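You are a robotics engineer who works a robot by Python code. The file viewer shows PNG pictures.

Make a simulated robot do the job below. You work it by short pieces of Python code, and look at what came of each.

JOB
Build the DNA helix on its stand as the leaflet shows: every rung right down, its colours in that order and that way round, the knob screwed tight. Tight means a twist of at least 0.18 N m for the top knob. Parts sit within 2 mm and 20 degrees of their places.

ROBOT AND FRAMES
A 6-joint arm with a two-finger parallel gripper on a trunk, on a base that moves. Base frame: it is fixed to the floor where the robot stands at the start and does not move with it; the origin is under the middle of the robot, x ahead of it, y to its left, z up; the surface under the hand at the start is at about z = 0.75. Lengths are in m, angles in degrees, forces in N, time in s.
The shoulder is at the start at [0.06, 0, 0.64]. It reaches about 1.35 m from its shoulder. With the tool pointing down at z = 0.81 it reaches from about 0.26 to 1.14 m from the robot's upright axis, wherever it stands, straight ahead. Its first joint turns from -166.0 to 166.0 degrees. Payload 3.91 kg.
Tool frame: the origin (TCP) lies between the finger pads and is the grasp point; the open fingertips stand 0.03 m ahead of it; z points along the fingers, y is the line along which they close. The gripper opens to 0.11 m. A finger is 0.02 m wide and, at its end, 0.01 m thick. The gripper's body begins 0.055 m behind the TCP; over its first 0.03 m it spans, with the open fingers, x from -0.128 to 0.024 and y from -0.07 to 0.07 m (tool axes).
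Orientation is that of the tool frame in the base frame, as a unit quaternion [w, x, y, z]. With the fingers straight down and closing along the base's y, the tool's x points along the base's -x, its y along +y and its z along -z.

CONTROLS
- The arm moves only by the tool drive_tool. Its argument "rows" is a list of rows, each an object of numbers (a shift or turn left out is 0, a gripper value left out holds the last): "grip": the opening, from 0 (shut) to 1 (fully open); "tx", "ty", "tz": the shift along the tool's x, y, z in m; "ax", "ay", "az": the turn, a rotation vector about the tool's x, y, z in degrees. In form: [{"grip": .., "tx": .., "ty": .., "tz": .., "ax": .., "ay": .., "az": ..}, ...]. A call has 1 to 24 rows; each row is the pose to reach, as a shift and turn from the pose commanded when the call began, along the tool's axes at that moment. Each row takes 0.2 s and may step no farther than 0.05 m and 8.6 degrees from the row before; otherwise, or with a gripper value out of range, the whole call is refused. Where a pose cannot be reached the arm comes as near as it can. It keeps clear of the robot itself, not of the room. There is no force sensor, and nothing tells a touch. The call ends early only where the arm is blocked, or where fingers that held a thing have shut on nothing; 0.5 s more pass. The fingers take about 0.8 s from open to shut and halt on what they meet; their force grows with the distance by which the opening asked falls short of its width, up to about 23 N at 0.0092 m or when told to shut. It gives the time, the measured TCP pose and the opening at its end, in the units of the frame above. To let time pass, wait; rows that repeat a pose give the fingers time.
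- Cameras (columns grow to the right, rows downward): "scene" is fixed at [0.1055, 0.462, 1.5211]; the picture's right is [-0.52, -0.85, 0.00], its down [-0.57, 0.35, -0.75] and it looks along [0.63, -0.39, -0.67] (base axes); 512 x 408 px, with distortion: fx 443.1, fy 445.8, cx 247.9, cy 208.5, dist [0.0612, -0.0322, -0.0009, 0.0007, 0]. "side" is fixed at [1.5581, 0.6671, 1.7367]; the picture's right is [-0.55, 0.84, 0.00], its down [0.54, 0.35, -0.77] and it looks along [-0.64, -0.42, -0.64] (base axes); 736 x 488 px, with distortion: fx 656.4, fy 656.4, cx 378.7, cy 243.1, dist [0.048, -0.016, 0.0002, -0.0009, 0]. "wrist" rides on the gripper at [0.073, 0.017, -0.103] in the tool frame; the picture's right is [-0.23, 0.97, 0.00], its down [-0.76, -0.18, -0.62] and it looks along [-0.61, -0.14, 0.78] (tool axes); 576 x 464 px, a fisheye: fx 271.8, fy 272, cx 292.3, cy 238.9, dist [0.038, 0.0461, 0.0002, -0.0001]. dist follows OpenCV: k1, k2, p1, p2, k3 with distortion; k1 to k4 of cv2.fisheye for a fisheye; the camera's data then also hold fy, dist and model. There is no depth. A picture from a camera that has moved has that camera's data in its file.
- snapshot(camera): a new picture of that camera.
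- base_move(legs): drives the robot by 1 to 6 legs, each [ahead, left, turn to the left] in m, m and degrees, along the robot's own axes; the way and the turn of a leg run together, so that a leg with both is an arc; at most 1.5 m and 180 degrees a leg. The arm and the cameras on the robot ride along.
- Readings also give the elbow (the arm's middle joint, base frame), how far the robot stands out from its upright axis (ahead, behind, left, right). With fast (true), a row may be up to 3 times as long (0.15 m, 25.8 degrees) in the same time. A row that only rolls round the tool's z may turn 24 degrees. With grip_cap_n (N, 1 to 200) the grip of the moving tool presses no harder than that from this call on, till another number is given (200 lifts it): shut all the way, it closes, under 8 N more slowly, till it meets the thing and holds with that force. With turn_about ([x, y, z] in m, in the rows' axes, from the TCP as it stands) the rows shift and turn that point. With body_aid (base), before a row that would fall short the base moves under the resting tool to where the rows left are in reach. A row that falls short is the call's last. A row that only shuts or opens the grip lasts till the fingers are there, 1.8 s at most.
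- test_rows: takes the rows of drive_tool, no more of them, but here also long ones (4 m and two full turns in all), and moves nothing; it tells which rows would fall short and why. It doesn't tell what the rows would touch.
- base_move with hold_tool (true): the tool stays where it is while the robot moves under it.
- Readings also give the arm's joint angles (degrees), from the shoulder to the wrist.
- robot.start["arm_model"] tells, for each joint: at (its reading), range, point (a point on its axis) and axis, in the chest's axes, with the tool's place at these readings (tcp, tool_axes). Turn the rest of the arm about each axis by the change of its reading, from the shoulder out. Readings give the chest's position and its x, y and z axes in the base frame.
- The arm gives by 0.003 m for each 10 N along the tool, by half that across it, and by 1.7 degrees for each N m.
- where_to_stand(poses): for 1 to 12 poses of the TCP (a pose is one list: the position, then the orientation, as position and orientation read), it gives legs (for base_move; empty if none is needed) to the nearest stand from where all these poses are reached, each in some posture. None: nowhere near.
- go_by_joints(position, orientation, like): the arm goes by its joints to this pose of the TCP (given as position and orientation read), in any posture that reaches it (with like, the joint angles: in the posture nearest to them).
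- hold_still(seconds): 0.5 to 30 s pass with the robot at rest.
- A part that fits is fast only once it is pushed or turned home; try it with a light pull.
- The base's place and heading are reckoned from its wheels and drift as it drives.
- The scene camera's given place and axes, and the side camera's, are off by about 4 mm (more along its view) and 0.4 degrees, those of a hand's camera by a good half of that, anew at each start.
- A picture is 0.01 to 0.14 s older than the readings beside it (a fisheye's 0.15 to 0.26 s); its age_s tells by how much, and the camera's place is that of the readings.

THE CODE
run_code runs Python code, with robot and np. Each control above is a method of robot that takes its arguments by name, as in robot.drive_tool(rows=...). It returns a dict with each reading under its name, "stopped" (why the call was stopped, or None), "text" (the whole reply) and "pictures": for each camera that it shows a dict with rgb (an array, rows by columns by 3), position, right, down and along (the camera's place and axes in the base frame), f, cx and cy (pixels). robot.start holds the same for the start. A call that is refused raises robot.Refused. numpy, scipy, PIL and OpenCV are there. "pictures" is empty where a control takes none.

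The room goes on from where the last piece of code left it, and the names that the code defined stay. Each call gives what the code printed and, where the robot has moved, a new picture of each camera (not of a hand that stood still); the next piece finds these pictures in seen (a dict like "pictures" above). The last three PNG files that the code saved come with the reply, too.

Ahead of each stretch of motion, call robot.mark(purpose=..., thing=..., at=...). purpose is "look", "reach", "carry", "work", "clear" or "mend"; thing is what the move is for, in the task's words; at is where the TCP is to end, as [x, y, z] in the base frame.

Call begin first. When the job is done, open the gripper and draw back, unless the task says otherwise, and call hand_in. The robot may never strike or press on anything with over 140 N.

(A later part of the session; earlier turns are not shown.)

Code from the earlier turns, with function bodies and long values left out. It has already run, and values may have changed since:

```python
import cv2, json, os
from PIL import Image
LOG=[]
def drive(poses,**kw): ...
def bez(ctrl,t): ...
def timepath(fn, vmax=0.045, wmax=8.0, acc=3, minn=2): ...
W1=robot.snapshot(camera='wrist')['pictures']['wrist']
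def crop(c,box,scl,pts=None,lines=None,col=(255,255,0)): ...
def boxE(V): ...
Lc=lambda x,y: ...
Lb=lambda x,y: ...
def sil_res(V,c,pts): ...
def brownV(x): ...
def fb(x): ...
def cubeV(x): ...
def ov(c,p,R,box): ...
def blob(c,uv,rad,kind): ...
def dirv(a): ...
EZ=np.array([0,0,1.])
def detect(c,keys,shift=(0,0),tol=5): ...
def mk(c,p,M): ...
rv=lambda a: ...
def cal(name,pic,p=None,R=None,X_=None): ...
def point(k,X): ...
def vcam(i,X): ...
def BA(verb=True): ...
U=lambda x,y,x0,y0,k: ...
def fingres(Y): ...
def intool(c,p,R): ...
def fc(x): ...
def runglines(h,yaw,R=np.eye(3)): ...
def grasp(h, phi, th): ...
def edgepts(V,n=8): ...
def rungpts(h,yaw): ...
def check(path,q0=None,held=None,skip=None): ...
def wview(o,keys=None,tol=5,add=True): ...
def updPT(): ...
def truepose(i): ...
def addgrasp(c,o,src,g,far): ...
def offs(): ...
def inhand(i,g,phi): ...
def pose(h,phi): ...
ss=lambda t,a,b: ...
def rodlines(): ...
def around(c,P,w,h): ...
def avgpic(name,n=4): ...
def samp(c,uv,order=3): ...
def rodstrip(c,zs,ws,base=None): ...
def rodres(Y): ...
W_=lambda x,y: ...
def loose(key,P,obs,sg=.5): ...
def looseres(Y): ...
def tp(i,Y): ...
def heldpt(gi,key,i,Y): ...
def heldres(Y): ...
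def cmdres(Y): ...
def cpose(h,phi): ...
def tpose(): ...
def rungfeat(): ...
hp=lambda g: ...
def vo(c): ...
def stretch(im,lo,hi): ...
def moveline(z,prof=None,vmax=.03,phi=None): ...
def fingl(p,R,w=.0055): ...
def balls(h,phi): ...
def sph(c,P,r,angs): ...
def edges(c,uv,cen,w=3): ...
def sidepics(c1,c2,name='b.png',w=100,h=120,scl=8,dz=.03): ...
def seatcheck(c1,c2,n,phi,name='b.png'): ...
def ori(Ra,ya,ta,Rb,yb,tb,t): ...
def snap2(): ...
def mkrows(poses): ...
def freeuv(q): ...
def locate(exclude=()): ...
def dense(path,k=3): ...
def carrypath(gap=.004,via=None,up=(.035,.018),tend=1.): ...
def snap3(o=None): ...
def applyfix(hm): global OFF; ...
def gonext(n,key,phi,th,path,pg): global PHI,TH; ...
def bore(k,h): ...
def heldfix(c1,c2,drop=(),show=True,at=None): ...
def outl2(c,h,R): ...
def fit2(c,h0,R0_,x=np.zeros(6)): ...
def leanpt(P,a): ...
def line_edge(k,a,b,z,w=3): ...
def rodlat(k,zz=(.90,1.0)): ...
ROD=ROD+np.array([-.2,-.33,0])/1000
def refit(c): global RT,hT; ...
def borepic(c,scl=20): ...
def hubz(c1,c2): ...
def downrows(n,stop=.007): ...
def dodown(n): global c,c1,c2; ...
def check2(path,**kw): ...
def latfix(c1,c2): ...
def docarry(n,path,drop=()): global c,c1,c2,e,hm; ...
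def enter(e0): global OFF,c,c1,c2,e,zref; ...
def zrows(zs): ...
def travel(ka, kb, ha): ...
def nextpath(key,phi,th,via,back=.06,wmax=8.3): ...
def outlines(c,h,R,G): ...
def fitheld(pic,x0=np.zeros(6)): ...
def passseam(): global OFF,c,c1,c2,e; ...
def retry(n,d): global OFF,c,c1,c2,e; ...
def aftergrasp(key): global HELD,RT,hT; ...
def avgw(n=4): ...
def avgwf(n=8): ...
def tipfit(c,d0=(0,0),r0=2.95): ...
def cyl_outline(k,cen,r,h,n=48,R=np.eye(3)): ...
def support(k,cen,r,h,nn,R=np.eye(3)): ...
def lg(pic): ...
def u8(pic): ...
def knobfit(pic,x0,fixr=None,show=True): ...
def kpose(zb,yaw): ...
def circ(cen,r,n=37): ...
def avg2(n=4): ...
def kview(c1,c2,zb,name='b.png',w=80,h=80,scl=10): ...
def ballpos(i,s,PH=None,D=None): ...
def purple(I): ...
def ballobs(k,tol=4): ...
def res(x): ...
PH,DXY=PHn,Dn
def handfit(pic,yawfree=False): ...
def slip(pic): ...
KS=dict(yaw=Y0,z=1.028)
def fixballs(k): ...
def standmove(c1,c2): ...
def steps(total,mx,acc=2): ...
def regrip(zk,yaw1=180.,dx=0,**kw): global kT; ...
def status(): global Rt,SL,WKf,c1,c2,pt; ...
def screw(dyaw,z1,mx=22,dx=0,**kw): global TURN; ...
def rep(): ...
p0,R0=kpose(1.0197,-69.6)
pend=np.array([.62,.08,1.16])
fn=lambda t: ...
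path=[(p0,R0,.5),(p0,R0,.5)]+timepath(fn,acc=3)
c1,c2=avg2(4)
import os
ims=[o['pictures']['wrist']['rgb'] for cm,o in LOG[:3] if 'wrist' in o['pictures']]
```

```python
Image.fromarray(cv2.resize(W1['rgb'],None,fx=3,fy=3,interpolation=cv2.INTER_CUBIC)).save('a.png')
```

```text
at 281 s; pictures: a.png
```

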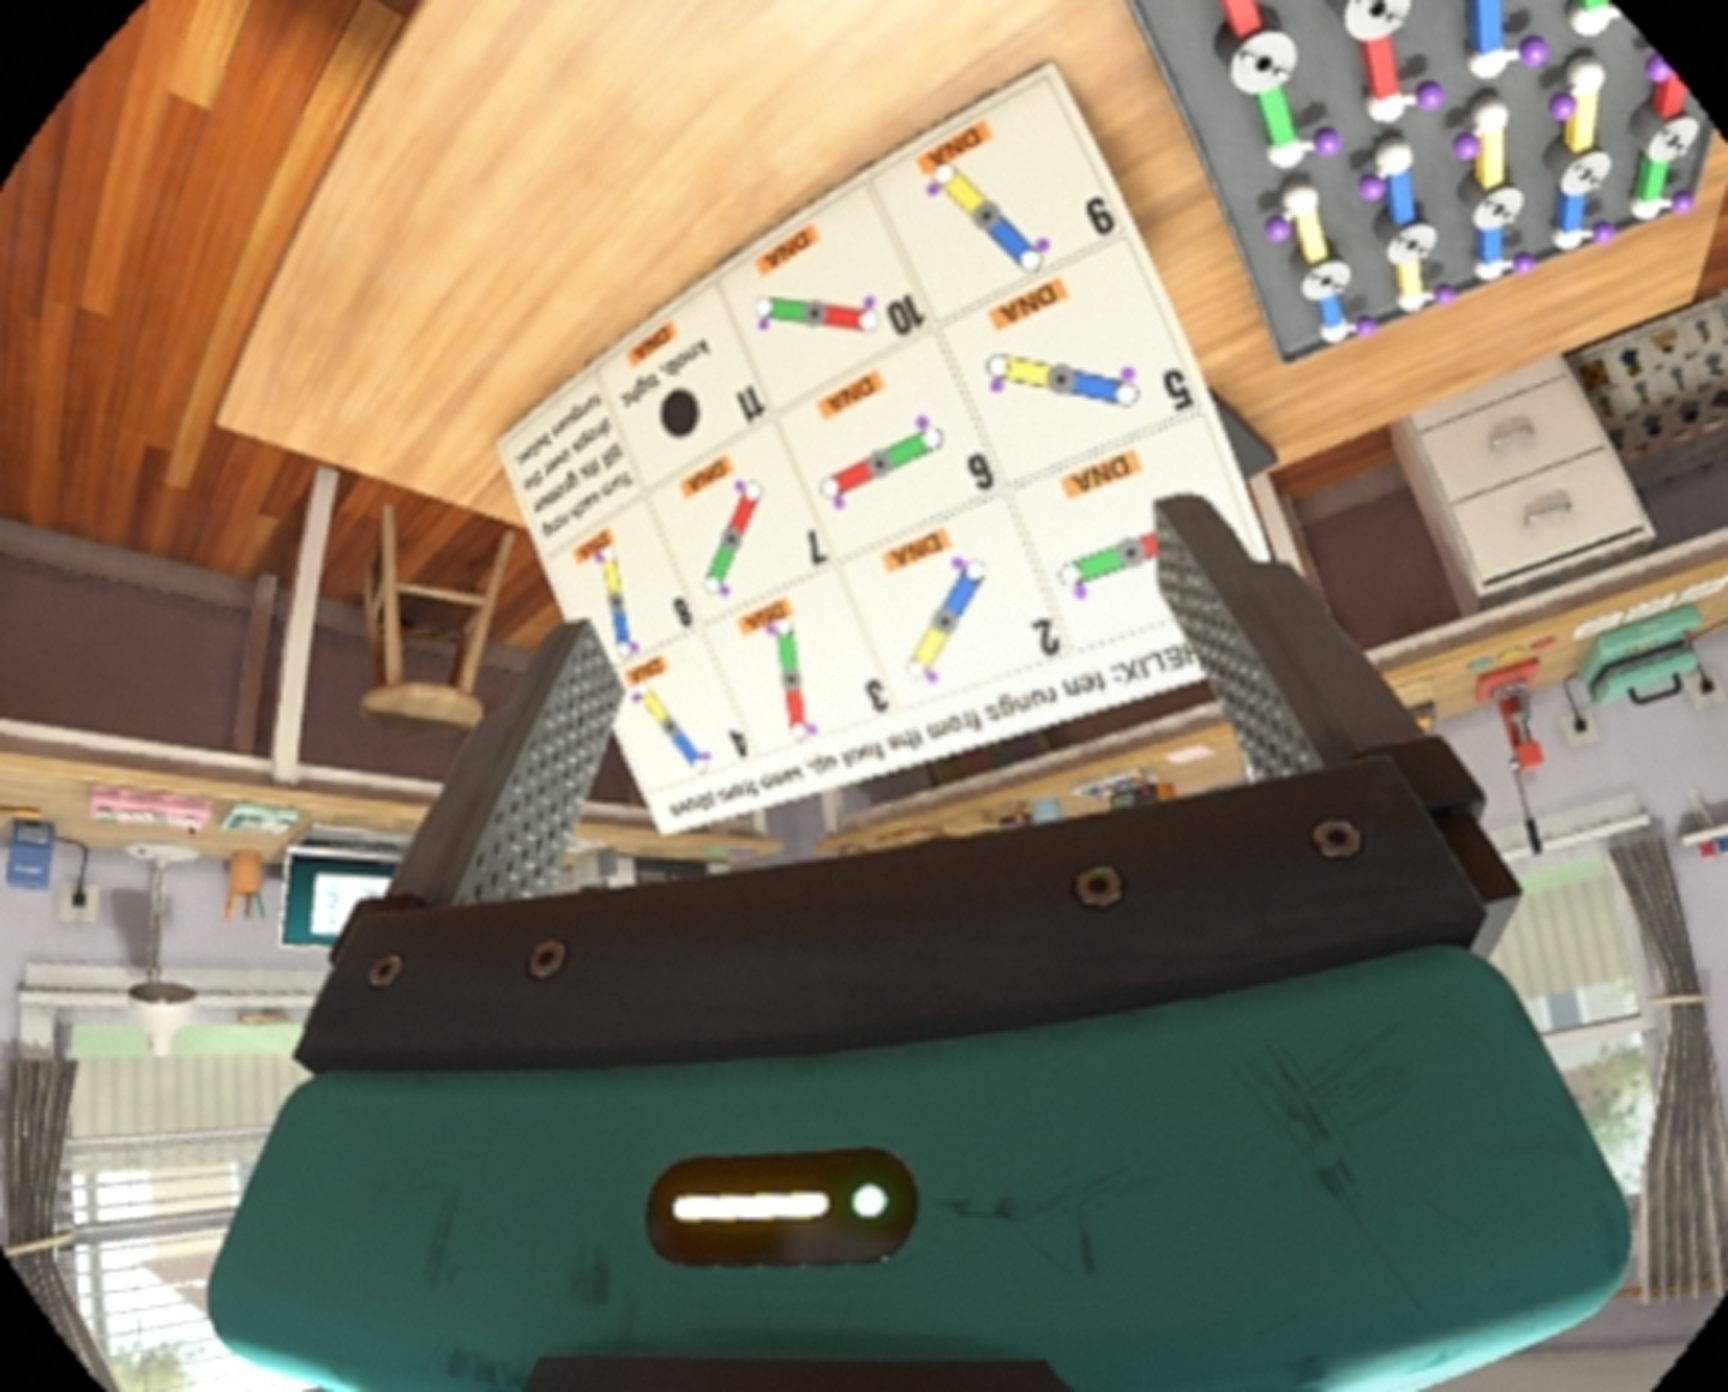

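Request:
hand_in()

```text
Handed in.
```

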